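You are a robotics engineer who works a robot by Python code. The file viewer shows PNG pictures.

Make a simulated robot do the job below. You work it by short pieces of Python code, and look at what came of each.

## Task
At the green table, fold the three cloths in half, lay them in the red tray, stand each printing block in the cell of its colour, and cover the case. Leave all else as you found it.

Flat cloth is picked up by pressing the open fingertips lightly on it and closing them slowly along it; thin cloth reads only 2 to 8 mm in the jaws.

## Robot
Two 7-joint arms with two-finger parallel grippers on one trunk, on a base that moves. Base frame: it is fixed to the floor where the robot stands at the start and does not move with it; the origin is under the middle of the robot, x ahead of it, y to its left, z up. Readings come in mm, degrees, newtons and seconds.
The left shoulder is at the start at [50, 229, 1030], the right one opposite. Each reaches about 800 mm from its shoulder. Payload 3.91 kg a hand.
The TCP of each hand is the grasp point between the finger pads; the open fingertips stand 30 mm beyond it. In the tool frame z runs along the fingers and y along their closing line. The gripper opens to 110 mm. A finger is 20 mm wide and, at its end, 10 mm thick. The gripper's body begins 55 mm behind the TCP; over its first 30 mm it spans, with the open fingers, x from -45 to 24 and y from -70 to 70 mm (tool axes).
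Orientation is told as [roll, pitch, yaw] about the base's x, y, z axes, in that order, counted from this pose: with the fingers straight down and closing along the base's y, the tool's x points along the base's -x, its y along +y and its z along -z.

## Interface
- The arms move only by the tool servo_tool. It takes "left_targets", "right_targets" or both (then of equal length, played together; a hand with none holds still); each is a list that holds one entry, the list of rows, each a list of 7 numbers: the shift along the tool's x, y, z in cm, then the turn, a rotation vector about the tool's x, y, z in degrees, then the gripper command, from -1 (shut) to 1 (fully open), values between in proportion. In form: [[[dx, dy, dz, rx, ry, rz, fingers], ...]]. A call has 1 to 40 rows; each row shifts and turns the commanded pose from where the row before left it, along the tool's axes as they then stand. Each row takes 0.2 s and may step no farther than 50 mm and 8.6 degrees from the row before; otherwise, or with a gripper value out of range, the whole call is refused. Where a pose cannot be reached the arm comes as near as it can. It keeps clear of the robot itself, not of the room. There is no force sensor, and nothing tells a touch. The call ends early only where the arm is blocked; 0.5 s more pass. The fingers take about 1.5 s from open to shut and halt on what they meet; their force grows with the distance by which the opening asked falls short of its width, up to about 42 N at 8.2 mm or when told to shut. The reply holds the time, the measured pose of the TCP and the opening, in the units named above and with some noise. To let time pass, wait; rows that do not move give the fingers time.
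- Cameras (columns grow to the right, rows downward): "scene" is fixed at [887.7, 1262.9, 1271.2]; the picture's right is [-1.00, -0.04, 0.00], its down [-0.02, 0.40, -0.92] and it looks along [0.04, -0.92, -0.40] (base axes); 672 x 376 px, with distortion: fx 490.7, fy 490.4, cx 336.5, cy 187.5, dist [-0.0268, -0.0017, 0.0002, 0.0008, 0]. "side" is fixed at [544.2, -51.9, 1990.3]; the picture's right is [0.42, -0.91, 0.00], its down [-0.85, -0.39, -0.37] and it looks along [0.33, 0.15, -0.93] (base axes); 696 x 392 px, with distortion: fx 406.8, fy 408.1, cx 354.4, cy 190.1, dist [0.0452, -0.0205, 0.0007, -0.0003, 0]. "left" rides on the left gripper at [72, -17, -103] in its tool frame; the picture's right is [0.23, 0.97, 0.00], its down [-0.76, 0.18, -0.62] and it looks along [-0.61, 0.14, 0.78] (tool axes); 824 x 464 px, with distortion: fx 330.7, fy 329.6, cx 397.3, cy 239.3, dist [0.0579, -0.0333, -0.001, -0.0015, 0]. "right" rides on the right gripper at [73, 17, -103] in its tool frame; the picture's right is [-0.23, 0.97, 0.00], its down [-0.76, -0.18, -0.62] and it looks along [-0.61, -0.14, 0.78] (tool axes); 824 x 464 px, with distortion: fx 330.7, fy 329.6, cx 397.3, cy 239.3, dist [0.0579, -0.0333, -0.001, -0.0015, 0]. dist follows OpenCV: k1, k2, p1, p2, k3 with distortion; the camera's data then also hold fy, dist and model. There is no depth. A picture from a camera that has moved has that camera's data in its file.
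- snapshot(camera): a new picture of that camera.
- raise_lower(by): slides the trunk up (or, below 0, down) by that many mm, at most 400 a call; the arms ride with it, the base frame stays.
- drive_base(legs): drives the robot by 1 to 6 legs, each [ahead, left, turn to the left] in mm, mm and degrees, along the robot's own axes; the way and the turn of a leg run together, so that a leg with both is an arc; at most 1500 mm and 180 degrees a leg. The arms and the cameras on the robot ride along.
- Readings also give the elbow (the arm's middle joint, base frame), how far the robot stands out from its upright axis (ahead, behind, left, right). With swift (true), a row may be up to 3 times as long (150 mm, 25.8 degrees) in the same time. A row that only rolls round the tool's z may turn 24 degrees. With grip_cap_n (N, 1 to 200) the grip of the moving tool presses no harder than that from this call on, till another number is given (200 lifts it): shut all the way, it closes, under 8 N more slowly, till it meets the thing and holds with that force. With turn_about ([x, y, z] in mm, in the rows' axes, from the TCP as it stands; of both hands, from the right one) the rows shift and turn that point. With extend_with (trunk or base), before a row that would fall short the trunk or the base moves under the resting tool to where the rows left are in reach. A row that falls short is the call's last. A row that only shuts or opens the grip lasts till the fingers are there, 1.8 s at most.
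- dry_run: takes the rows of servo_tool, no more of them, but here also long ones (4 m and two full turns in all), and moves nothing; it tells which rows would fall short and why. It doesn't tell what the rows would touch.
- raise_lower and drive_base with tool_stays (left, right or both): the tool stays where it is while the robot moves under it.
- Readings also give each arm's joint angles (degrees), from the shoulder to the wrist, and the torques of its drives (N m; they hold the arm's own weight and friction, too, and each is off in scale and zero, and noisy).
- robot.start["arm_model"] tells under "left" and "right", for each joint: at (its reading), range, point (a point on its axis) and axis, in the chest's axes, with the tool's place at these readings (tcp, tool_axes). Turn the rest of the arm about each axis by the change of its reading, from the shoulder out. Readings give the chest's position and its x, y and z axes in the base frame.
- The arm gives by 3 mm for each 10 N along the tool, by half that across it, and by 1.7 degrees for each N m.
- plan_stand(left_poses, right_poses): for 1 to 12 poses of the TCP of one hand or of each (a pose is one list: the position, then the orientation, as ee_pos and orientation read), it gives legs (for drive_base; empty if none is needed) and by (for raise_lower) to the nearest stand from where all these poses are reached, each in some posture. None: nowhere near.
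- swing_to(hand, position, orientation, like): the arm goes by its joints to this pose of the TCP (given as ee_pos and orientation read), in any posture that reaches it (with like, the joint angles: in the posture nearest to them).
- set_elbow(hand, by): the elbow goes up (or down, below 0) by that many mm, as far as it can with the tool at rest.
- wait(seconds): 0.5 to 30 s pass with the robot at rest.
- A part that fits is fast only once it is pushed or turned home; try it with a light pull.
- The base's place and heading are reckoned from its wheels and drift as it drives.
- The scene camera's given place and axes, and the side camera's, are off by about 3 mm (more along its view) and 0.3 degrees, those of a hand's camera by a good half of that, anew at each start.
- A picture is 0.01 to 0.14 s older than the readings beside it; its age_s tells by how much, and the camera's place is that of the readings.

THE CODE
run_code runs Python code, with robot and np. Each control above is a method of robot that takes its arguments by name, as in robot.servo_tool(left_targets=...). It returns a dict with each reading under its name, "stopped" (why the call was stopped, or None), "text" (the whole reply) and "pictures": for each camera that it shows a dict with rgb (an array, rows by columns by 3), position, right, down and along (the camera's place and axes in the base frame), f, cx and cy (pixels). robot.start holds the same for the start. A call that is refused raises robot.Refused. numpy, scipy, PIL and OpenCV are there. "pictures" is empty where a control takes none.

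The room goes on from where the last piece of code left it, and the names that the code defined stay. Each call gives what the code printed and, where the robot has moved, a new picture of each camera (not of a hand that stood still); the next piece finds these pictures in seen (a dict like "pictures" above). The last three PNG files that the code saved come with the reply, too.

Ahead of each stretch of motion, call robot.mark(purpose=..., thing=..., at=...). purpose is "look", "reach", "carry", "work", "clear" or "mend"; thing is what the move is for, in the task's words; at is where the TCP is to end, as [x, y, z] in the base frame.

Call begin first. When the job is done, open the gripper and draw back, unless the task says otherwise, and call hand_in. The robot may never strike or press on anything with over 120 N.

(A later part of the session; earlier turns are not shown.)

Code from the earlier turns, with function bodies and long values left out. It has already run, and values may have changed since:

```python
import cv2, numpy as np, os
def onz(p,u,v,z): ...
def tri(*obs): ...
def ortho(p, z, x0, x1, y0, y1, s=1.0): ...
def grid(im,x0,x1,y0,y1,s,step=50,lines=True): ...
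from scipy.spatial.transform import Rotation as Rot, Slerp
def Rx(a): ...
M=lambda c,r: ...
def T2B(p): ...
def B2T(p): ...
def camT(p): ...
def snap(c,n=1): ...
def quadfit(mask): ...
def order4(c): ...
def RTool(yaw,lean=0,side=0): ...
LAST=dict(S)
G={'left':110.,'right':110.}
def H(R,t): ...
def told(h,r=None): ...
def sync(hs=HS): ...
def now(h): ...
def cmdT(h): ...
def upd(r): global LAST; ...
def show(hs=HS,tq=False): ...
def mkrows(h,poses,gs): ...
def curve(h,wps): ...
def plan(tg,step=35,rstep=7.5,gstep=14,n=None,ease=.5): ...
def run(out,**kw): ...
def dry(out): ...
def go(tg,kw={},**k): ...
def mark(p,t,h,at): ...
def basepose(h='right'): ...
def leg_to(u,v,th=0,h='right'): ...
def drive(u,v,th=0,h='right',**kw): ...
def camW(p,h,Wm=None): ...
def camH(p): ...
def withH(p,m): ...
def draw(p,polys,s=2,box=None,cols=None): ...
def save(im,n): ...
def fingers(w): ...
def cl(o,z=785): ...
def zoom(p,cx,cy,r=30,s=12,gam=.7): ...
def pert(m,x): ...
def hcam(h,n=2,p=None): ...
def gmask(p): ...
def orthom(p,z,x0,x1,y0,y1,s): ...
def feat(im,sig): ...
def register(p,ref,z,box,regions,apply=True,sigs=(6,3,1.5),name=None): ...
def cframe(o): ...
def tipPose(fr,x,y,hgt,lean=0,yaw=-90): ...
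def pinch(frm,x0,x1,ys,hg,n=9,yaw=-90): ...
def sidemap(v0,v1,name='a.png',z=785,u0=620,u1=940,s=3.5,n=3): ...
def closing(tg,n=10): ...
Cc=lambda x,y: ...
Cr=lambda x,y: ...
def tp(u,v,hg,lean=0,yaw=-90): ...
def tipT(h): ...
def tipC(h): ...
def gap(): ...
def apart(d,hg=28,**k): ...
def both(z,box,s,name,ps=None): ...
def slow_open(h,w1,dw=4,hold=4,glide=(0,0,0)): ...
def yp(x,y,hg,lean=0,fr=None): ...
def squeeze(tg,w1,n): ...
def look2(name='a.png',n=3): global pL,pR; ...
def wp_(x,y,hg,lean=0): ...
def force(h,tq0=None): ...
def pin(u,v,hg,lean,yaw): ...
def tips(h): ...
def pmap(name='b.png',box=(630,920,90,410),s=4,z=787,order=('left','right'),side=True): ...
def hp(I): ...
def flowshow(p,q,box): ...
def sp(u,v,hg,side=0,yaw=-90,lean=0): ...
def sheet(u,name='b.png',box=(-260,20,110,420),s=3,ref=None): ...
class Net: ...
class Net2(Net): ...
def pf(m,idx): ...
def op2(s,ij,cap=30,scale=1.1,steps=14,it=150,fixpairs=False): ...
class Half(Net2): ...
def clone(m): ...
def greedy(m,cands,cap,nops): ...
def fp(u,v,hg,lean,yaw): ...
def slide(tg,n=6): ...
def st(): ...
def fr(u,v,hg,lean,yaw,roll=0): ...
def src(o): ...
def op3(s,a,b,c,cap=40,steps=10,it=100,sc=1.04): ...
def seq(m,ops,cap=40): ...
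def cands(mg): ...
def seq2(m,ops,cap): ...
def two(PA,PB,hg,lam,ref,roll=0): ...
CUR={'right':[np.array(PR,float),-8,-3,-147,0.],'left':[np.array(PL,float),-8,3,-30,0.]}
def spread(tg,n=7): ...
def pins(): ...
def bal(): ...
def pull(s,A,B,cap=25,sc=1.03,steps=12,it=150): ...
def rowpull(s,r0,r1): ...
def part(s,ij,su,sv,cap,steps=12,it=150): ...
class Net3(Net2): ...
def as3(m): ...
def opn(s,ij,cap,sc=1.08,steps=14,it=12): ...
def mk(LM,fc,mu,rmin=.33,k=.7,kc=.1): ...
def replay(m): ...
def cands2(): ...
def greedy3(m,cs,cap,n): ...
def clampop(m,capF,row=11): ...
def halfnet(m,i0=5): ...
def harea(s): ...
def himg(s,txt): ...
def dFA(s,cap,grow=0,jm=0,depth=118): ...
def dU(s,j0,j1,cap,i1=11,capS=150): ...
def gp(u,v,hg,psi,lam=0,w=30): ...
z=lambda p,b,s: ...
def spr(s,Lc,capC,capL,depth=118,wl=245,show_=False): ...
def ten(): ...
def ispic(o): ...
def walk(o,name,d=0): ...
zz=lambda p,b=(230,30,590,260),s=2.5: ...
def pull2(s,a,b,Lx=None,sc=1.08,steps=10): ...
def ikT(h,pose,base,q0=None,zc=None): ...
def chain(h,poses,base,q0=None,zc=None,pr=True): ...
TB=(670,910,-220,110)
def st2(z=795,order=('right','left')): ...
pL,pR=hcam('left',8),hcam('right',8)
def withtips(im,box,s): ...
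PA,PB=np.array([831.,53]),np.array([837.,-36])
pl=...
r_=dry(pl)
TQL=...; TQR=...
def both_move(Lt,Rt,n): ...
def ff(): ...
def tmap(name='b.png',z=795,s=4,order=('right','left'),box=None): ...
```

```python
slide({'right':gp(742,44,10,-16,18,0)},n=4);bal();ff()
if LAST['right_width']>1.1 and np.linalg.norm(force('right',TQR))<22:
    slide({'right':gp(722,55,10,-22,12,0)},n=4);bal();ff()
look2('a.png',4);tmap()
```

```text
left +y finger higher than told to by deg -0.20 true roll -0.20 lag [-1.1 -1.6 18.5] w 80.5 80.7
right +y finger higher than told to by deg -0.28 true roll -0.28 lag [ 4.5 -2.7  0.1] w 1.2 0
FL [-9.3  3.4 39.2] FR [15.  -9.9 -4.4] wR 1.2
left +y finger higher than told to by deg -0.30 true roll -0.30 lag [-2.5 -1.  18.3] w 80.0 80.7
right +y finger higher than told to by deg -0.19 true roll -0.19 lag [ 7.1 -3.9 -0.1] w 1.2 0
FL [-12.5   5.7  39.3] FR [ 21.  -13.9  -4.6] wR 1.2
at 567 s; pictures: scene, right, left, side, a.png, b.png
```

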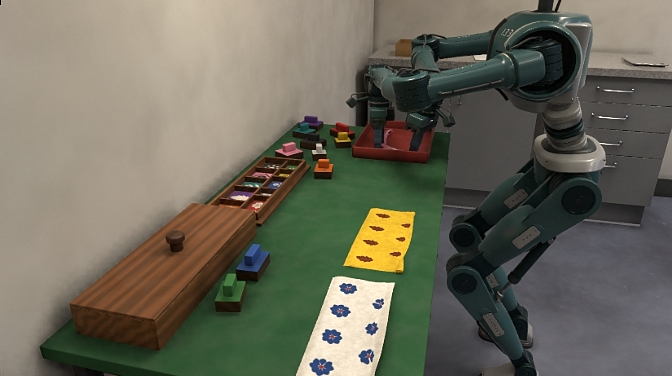

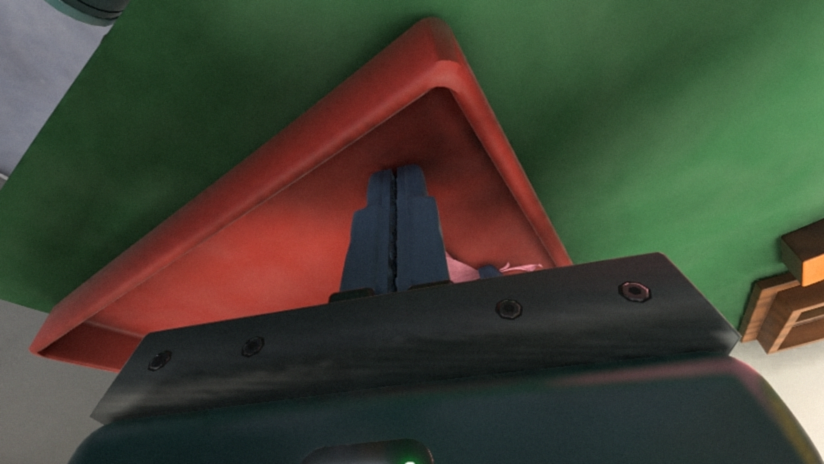

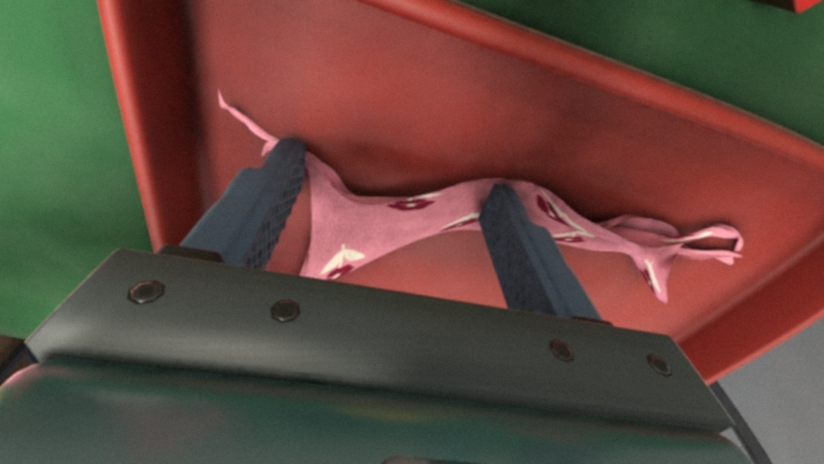

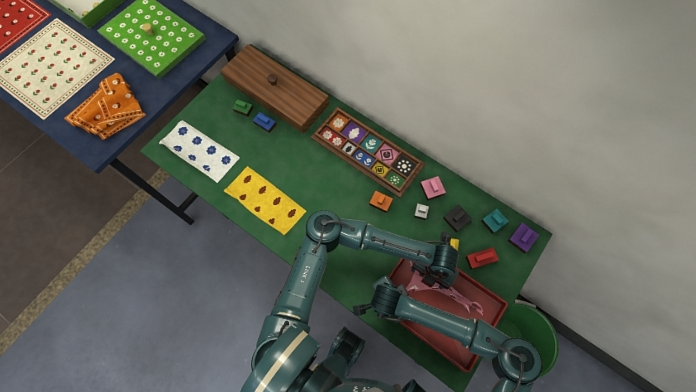

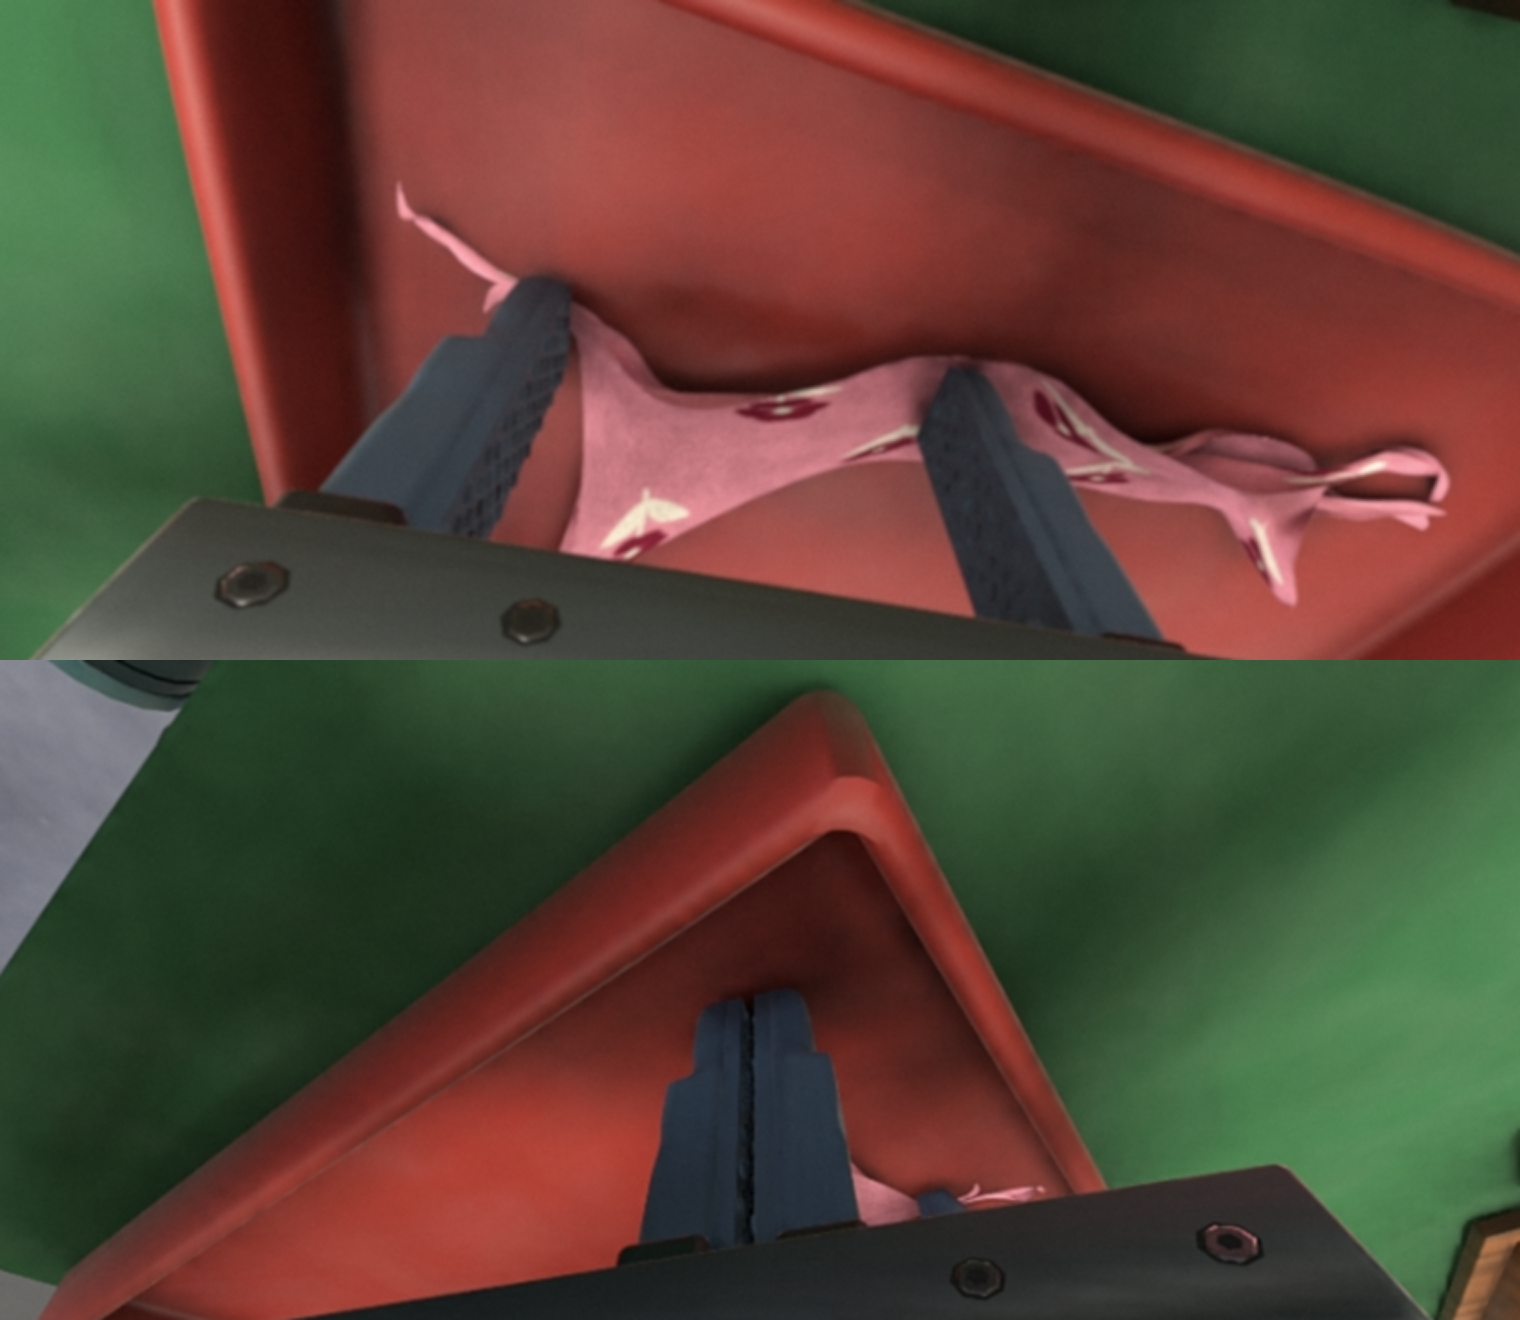

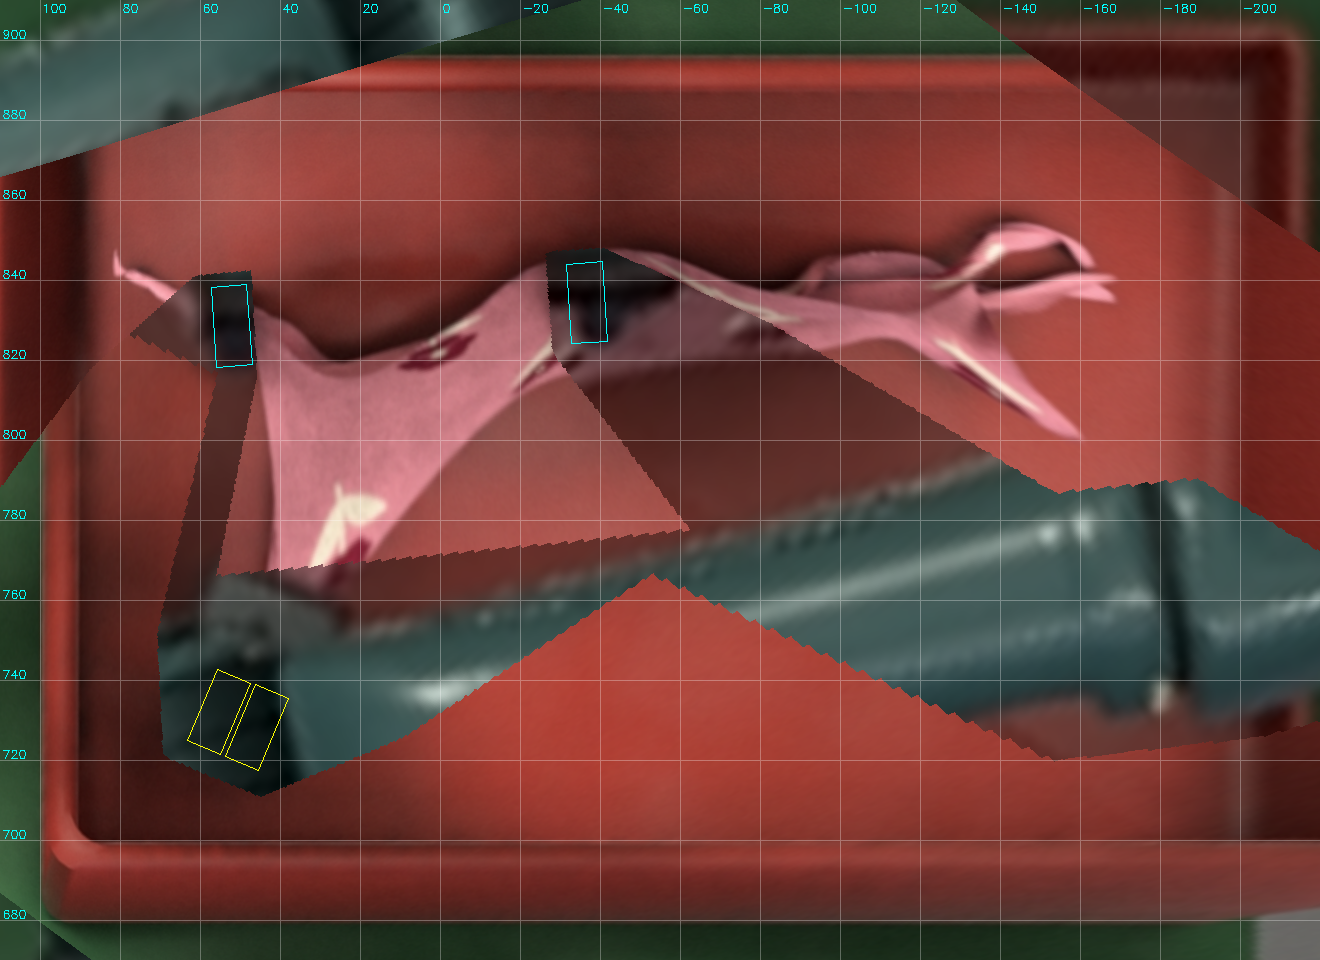

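```python
both_move(([PA+[3,0],PB+[3,-1]],-13,1,0),gp(710,60,10,-22,10,0),3);bal();ff()
print(tips('right')[0].mean(0)/2+tips('right')[1].mean(0)/2)
for u_,v_ in ((724,54),(735,49)):
    slide({'right':gp(u_,v_,10,-22,10,0)},n=2);ff();print(tips('right')[0].mean(0)/2+tips('right')[1].mean(0)/2)
look2('a.png',4);tmap()
```

```text
left +y finger higher than told to by deg -0.20 true roll -0.20 lag [-5.9 -0.5 21.3] w 80.0 81.7
right +y finger higher than told to by deg 0.10 true roll 0.10 lag [ 6.4 -3.   0.9] w 1.2 0
FL [-19.5   5.8  44. ] FR [ 21.4 -11.8  -3.8] wR 1.2
[717.3  56.6 797.8]
FL [-15.6   4.1  43.5] FR [ 5.3 -4.6 -1.8] wR 1.2
[723.3  53.  797.6]
FL [-8.6  1.9 42.5] FR [ 0.3 -3.  -1.1] wR 1.2
[734.2  49.8 796.6]
at 575 s; pictures: scene, right, left, side, a.png, b.png
```

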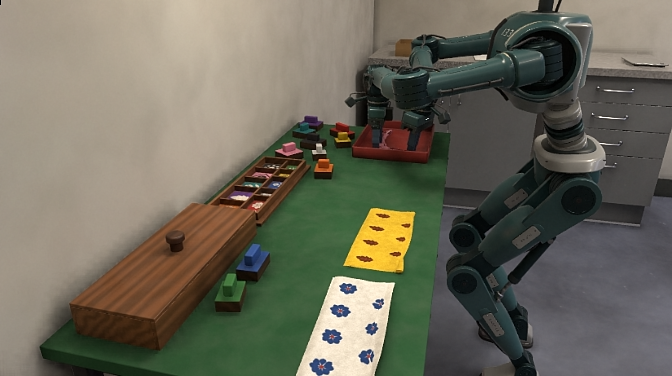

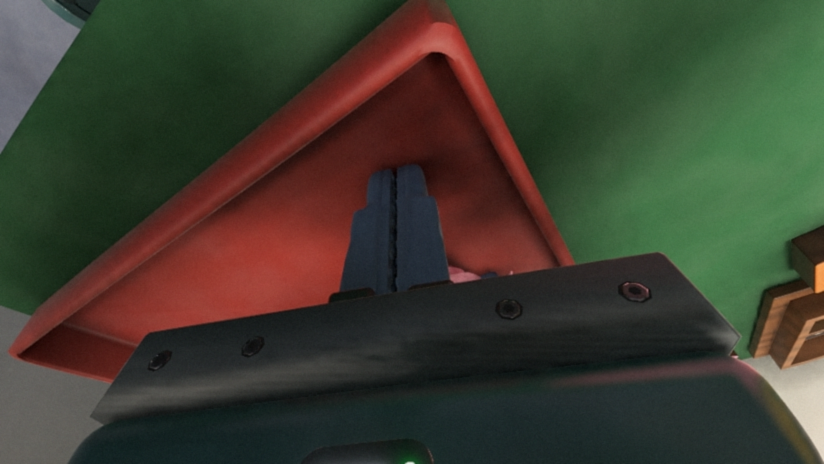

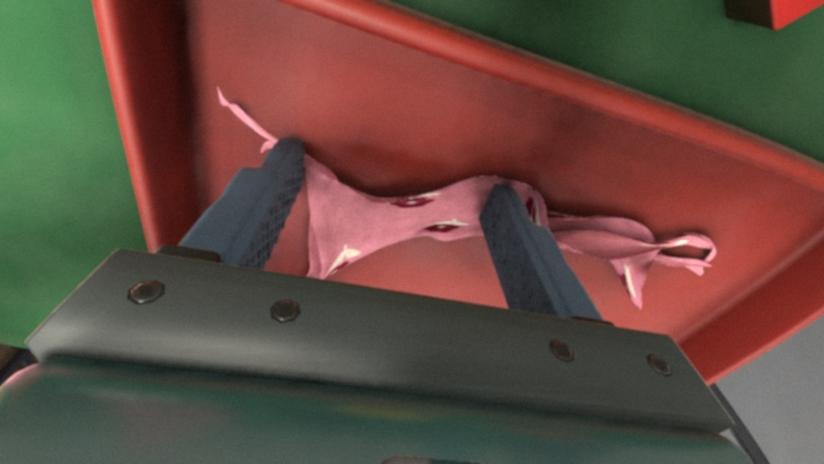

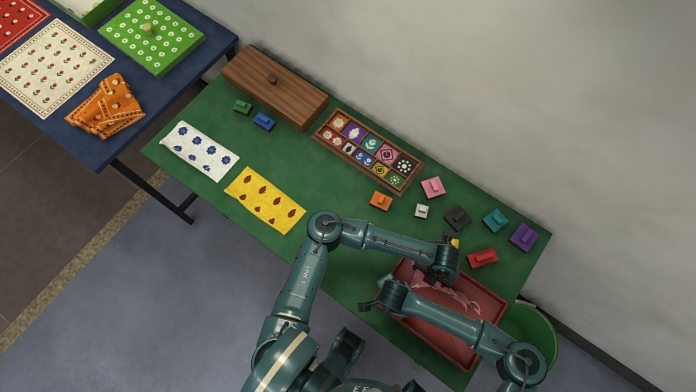

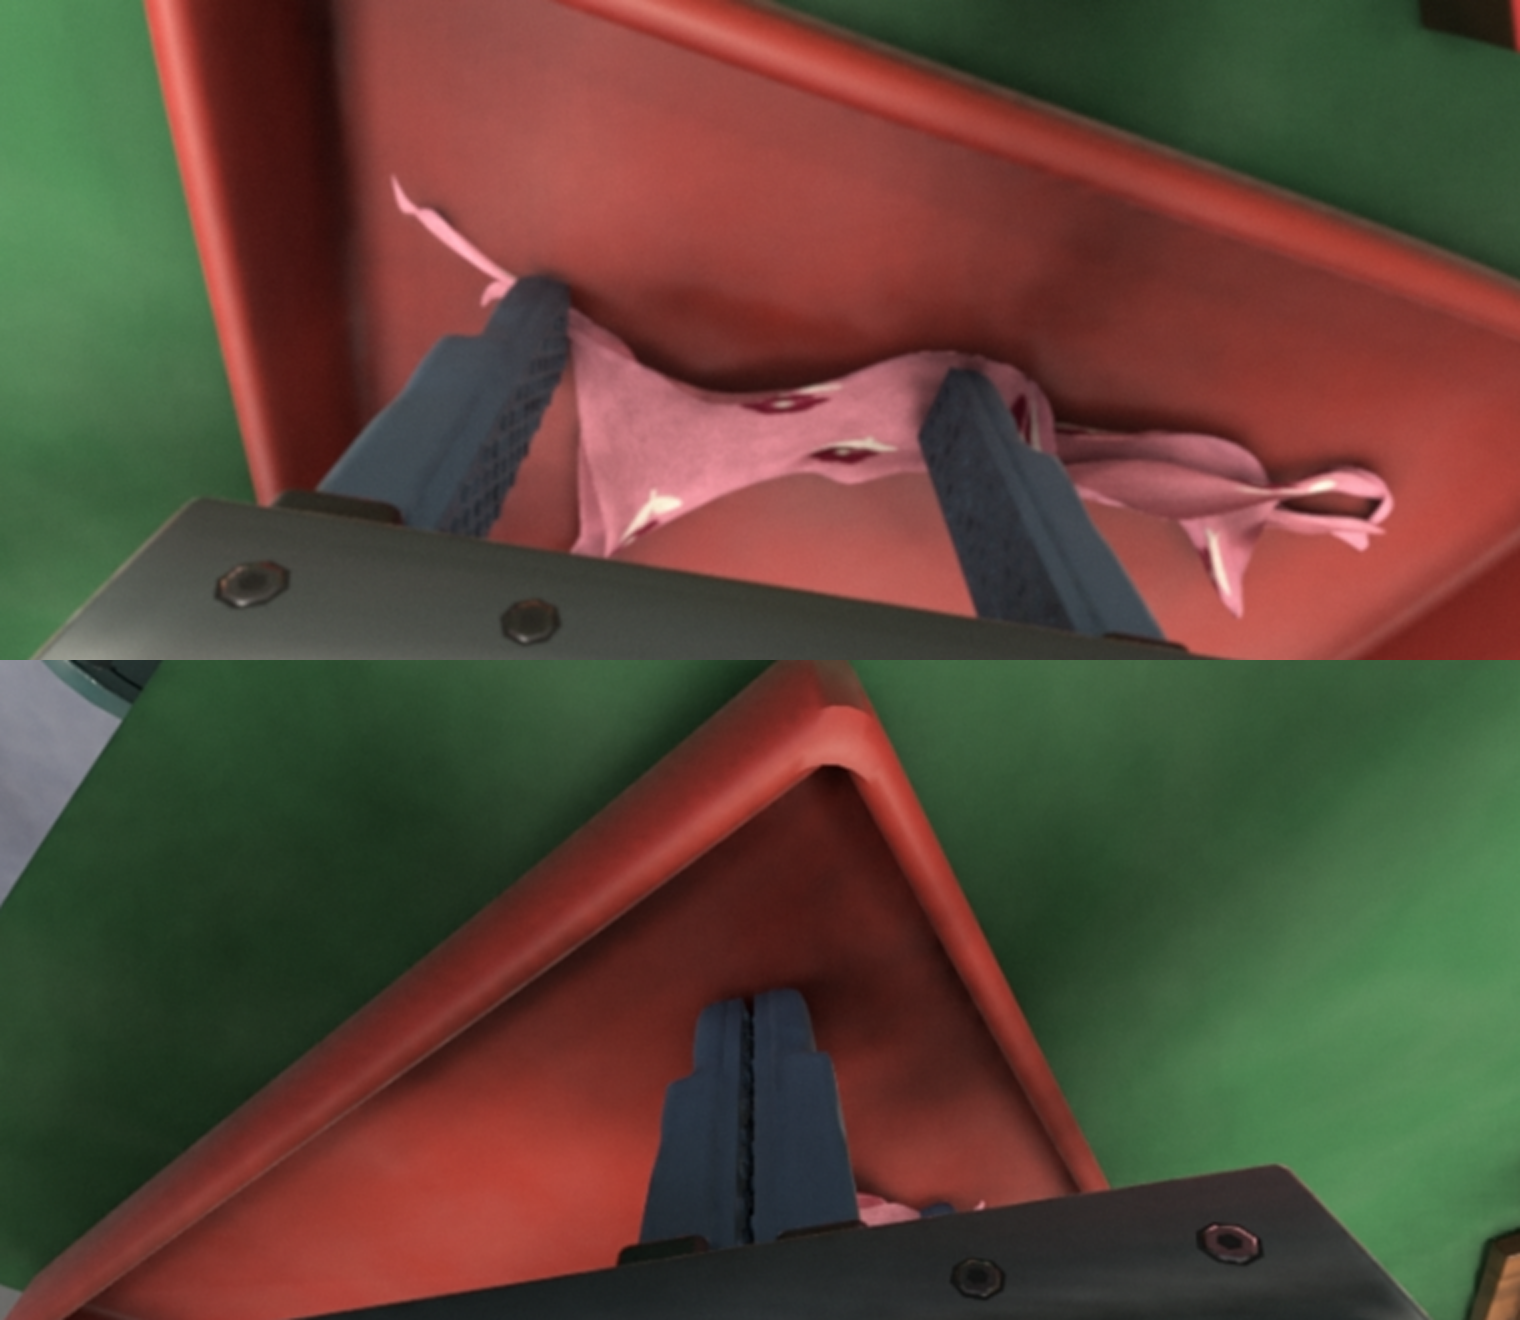

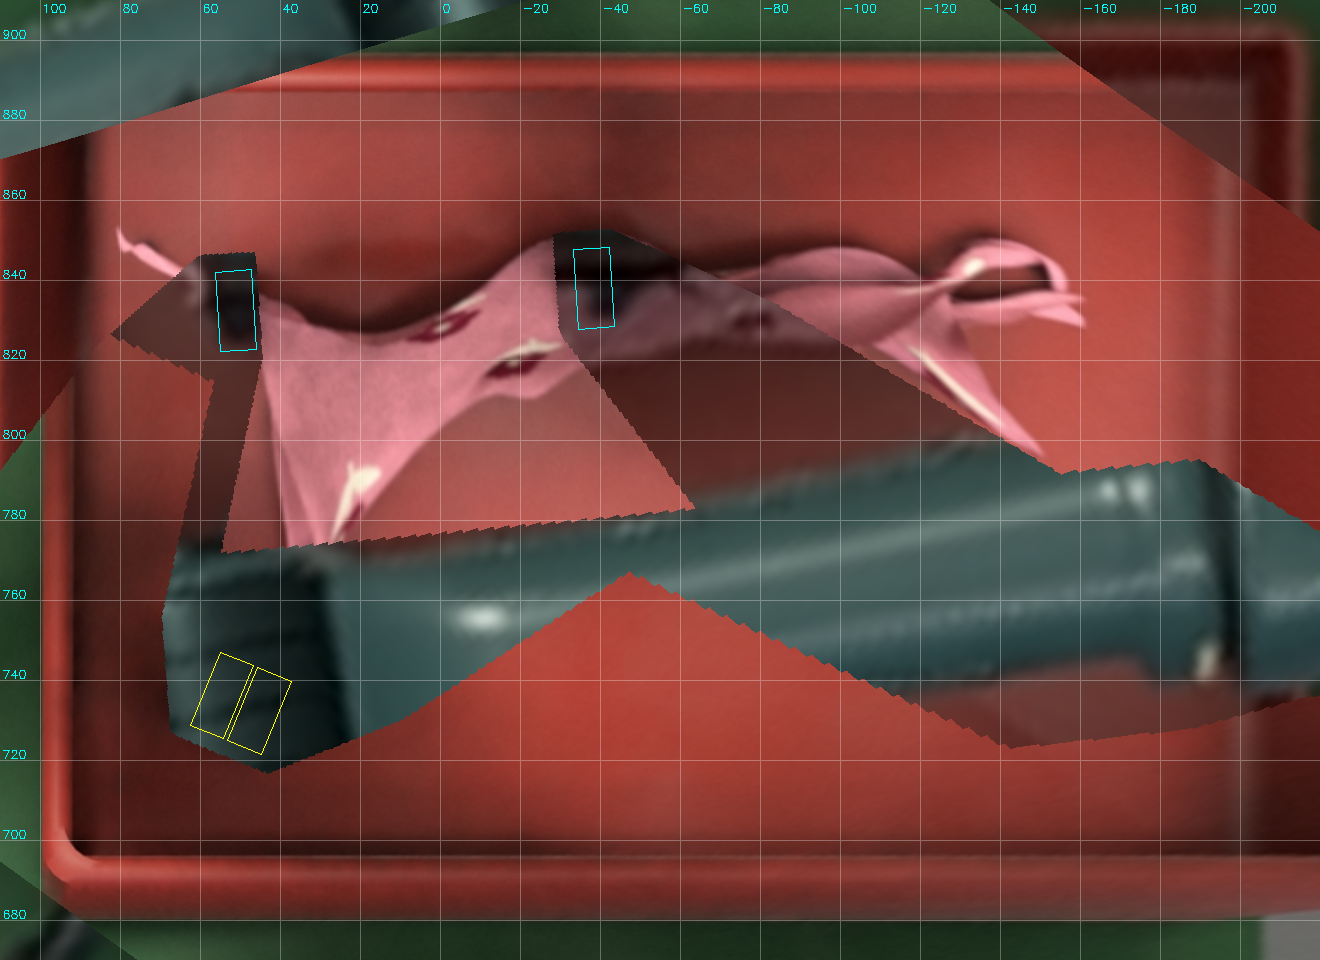

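```python
mark('clear','pink cloth','right',gp(730,50,35,-22,10)[0])
both_move(([PA,PB],10,1,0),gp(732,50,10,-22,10,12),3)
L=[two(PA+[3,0],PB+[3,0],34,5,-180),gp(850,-40,44,-180,15,84),gp(860,-98,42,-180,22,88)]
R=[gp(728,50,38,-18,12,18),gp(745,-50,50,0,20,20),gp(785,-150,38,22,27,22)]
pl=plan({'left':L,'right':R},step=30);dry(pl);mark('mend','pink cloth','right',R[-1][0]);run(pl)
show();look2('a.png',5);tmap(z=797)
```

```text
10 rows: every row is in reach
left T [870.7 -97.5 857.5] rpy [   0.1  -21.9 -180. ] lag [-0.5  0.5 -1.1] w 88.3 q [  80.7   -6.3  -83.    42.9   94.9 -102.6 -128.6] elb [ 732.  118. 1045.] 
right T [ 772.  -155.   853.8] rpy [ -0.2 -27.1  21.9] lag [-0.4  0.1 -0.4] w 22.3 q [  93.5   42.6 -109.4  131.7 -126.8   67.4 -103.3] elb [ 670. -477. 1100.] 
t 580.6 chest [ 380.7  -50.9 1092.1]
at 581 s; pictures: scene, right, left, side, a.png, b.png
```

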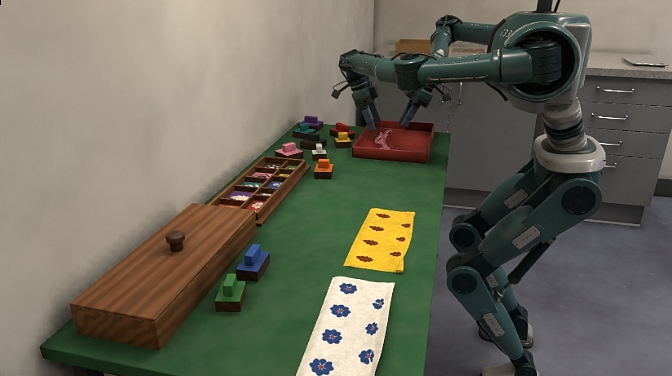

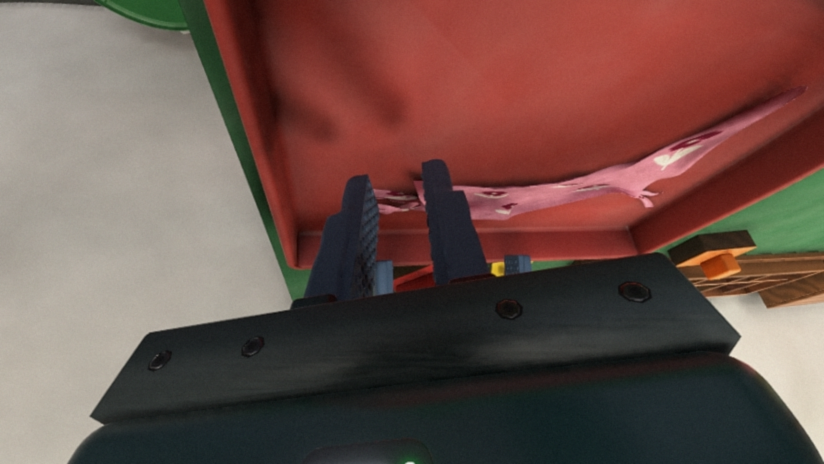

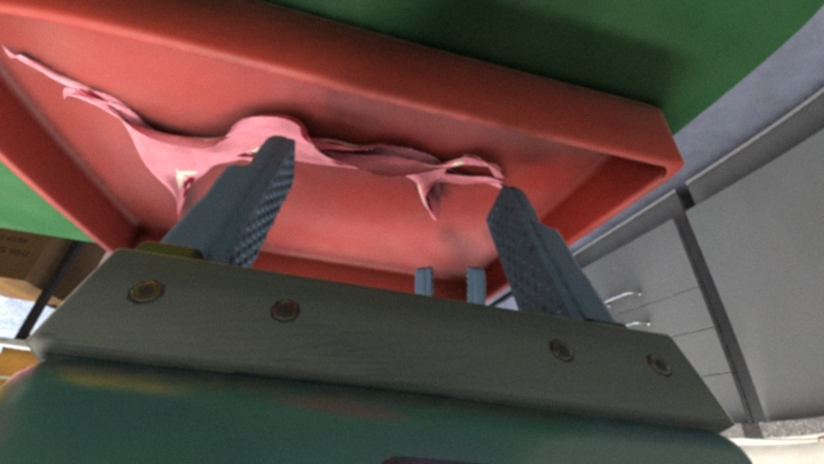

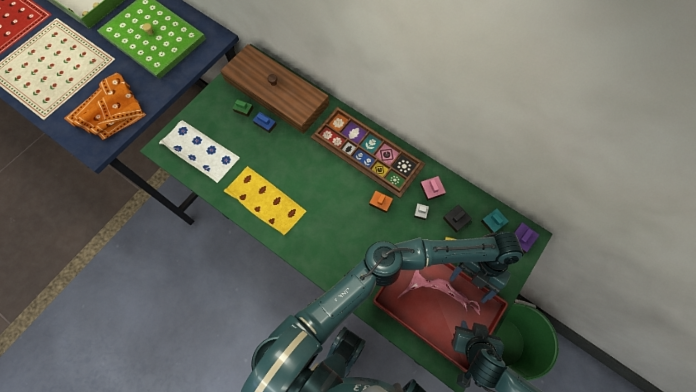

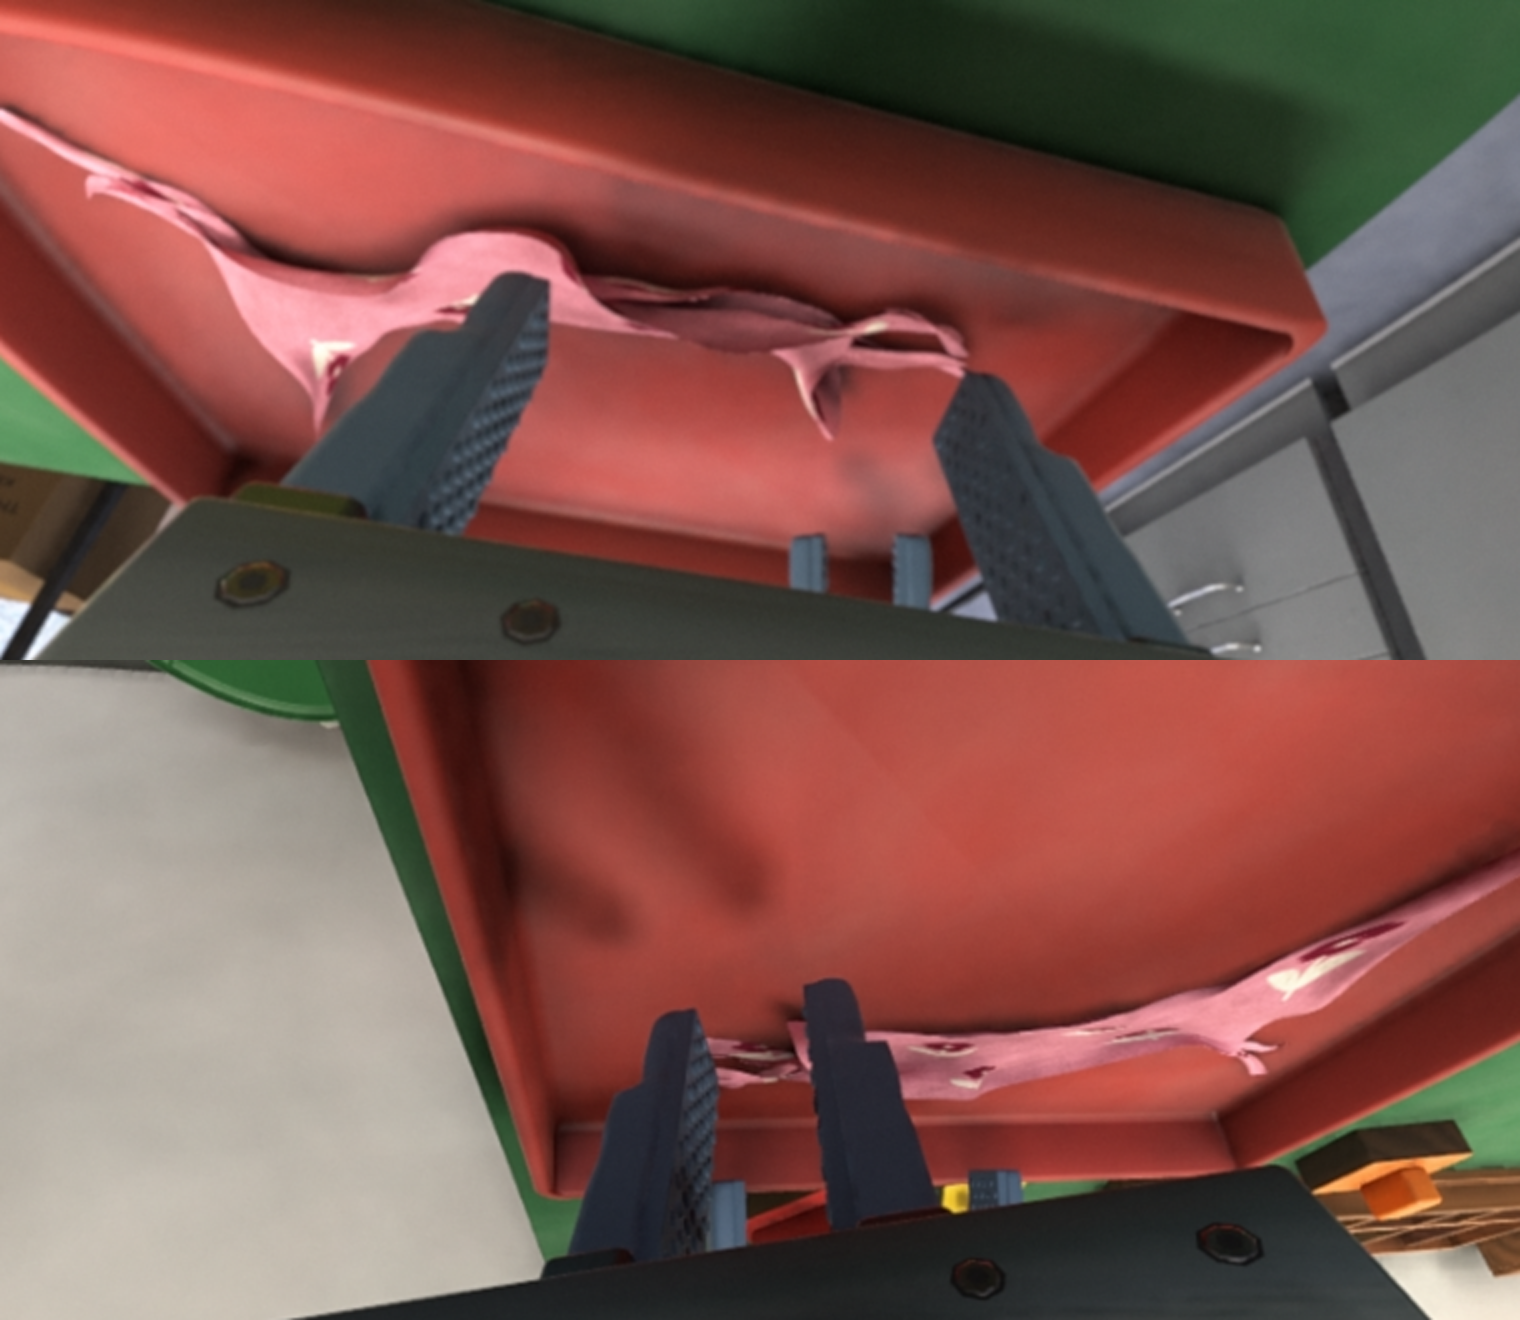

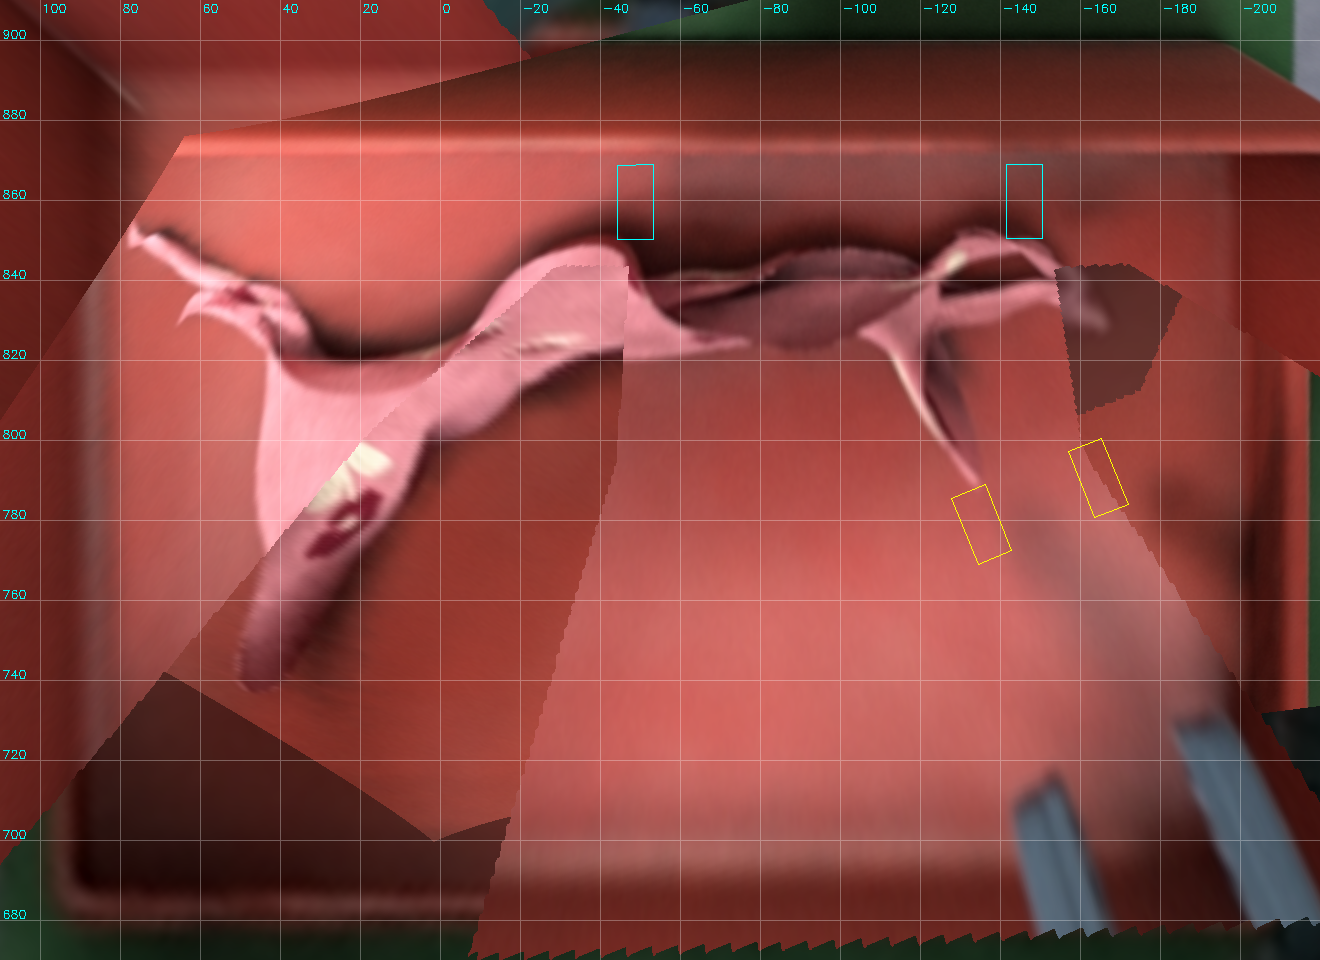

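```python
cL,cR=camW(pL,'left'),camW(pR,'right');cS=camT(snap('side',8))
print(tri((cL,435,219),(cR,20+805/2,(1067-660)/2)));print(onz(cR,20+789/2,(1022-660)/2,793),onz(cL,20+843/2,392/2,793))
box=(770,880,-180,-30);s_=5
save(np.vstack([grid(ortho(c_,794,*box,s_),*box,s_,10) for c_ in (cL,cR,cS)]),'b.png')
```

```text
(array([ 816.8, -127.7,  815.6]), [1.6, 1.6])
[ 827.4 -128.8  793. ] [ 810.1 -131.8  793. ]
at 581 s; pictures: b.png
```

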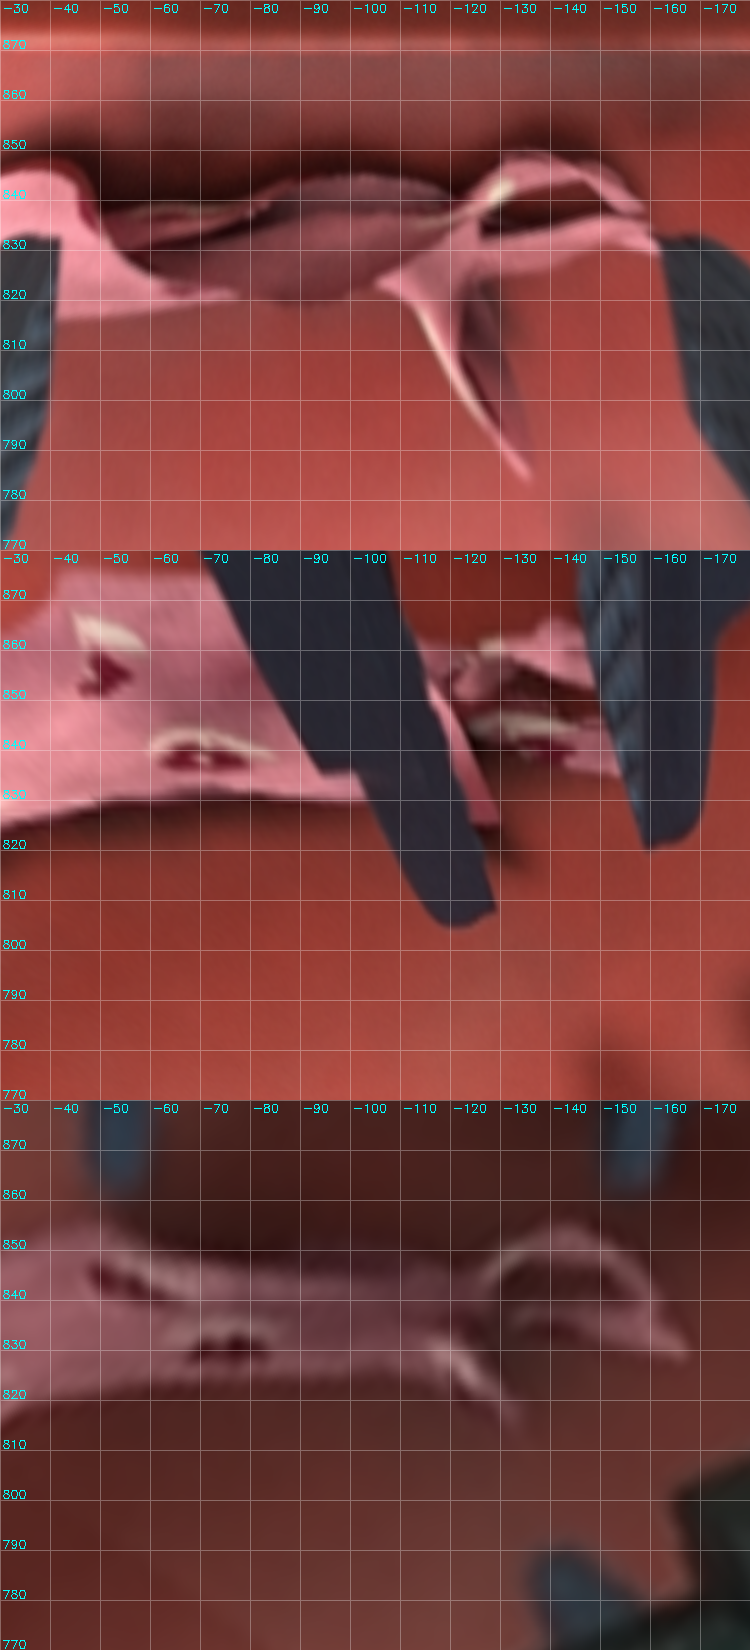

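```python
a=gp(800,-137,22,22,24,20);b=gp(820,-126,8.3,22,20,18)
pl=plan({'right':[a,b]},step=12);r_=dry(pl);mark('mend','pink cloth','right',b[0])
if 'every row' in r_['text']: run(pl)
show();look2('a.png',4)
```

```text
6 rows: every row is in reach
left T [870.6 -97.5 857.5] rpy [   0.1  -21.9 -180. ] lag [-0.6  0.5 -1.1] w 88.3 q [  80.7   -6.3  -83.    42.9   94.9 -102.6 -128.6] elb [ 732.  118. 1045.] 
right T [ 809.9 -129.1  824.9] rpy [ -0.1 -19.9  21.9] lag [-0.6  0.8  0. ] w 19.1 q [  91.2   33.4 -108.7  116.5 -116.7   65.2 -111.1] elb [ 699. -435. 1091.] 
t 582.5 chest [ 380.6  -50.9 1092.1]
at 583 s; pictures: scene, right, side, a.png
```

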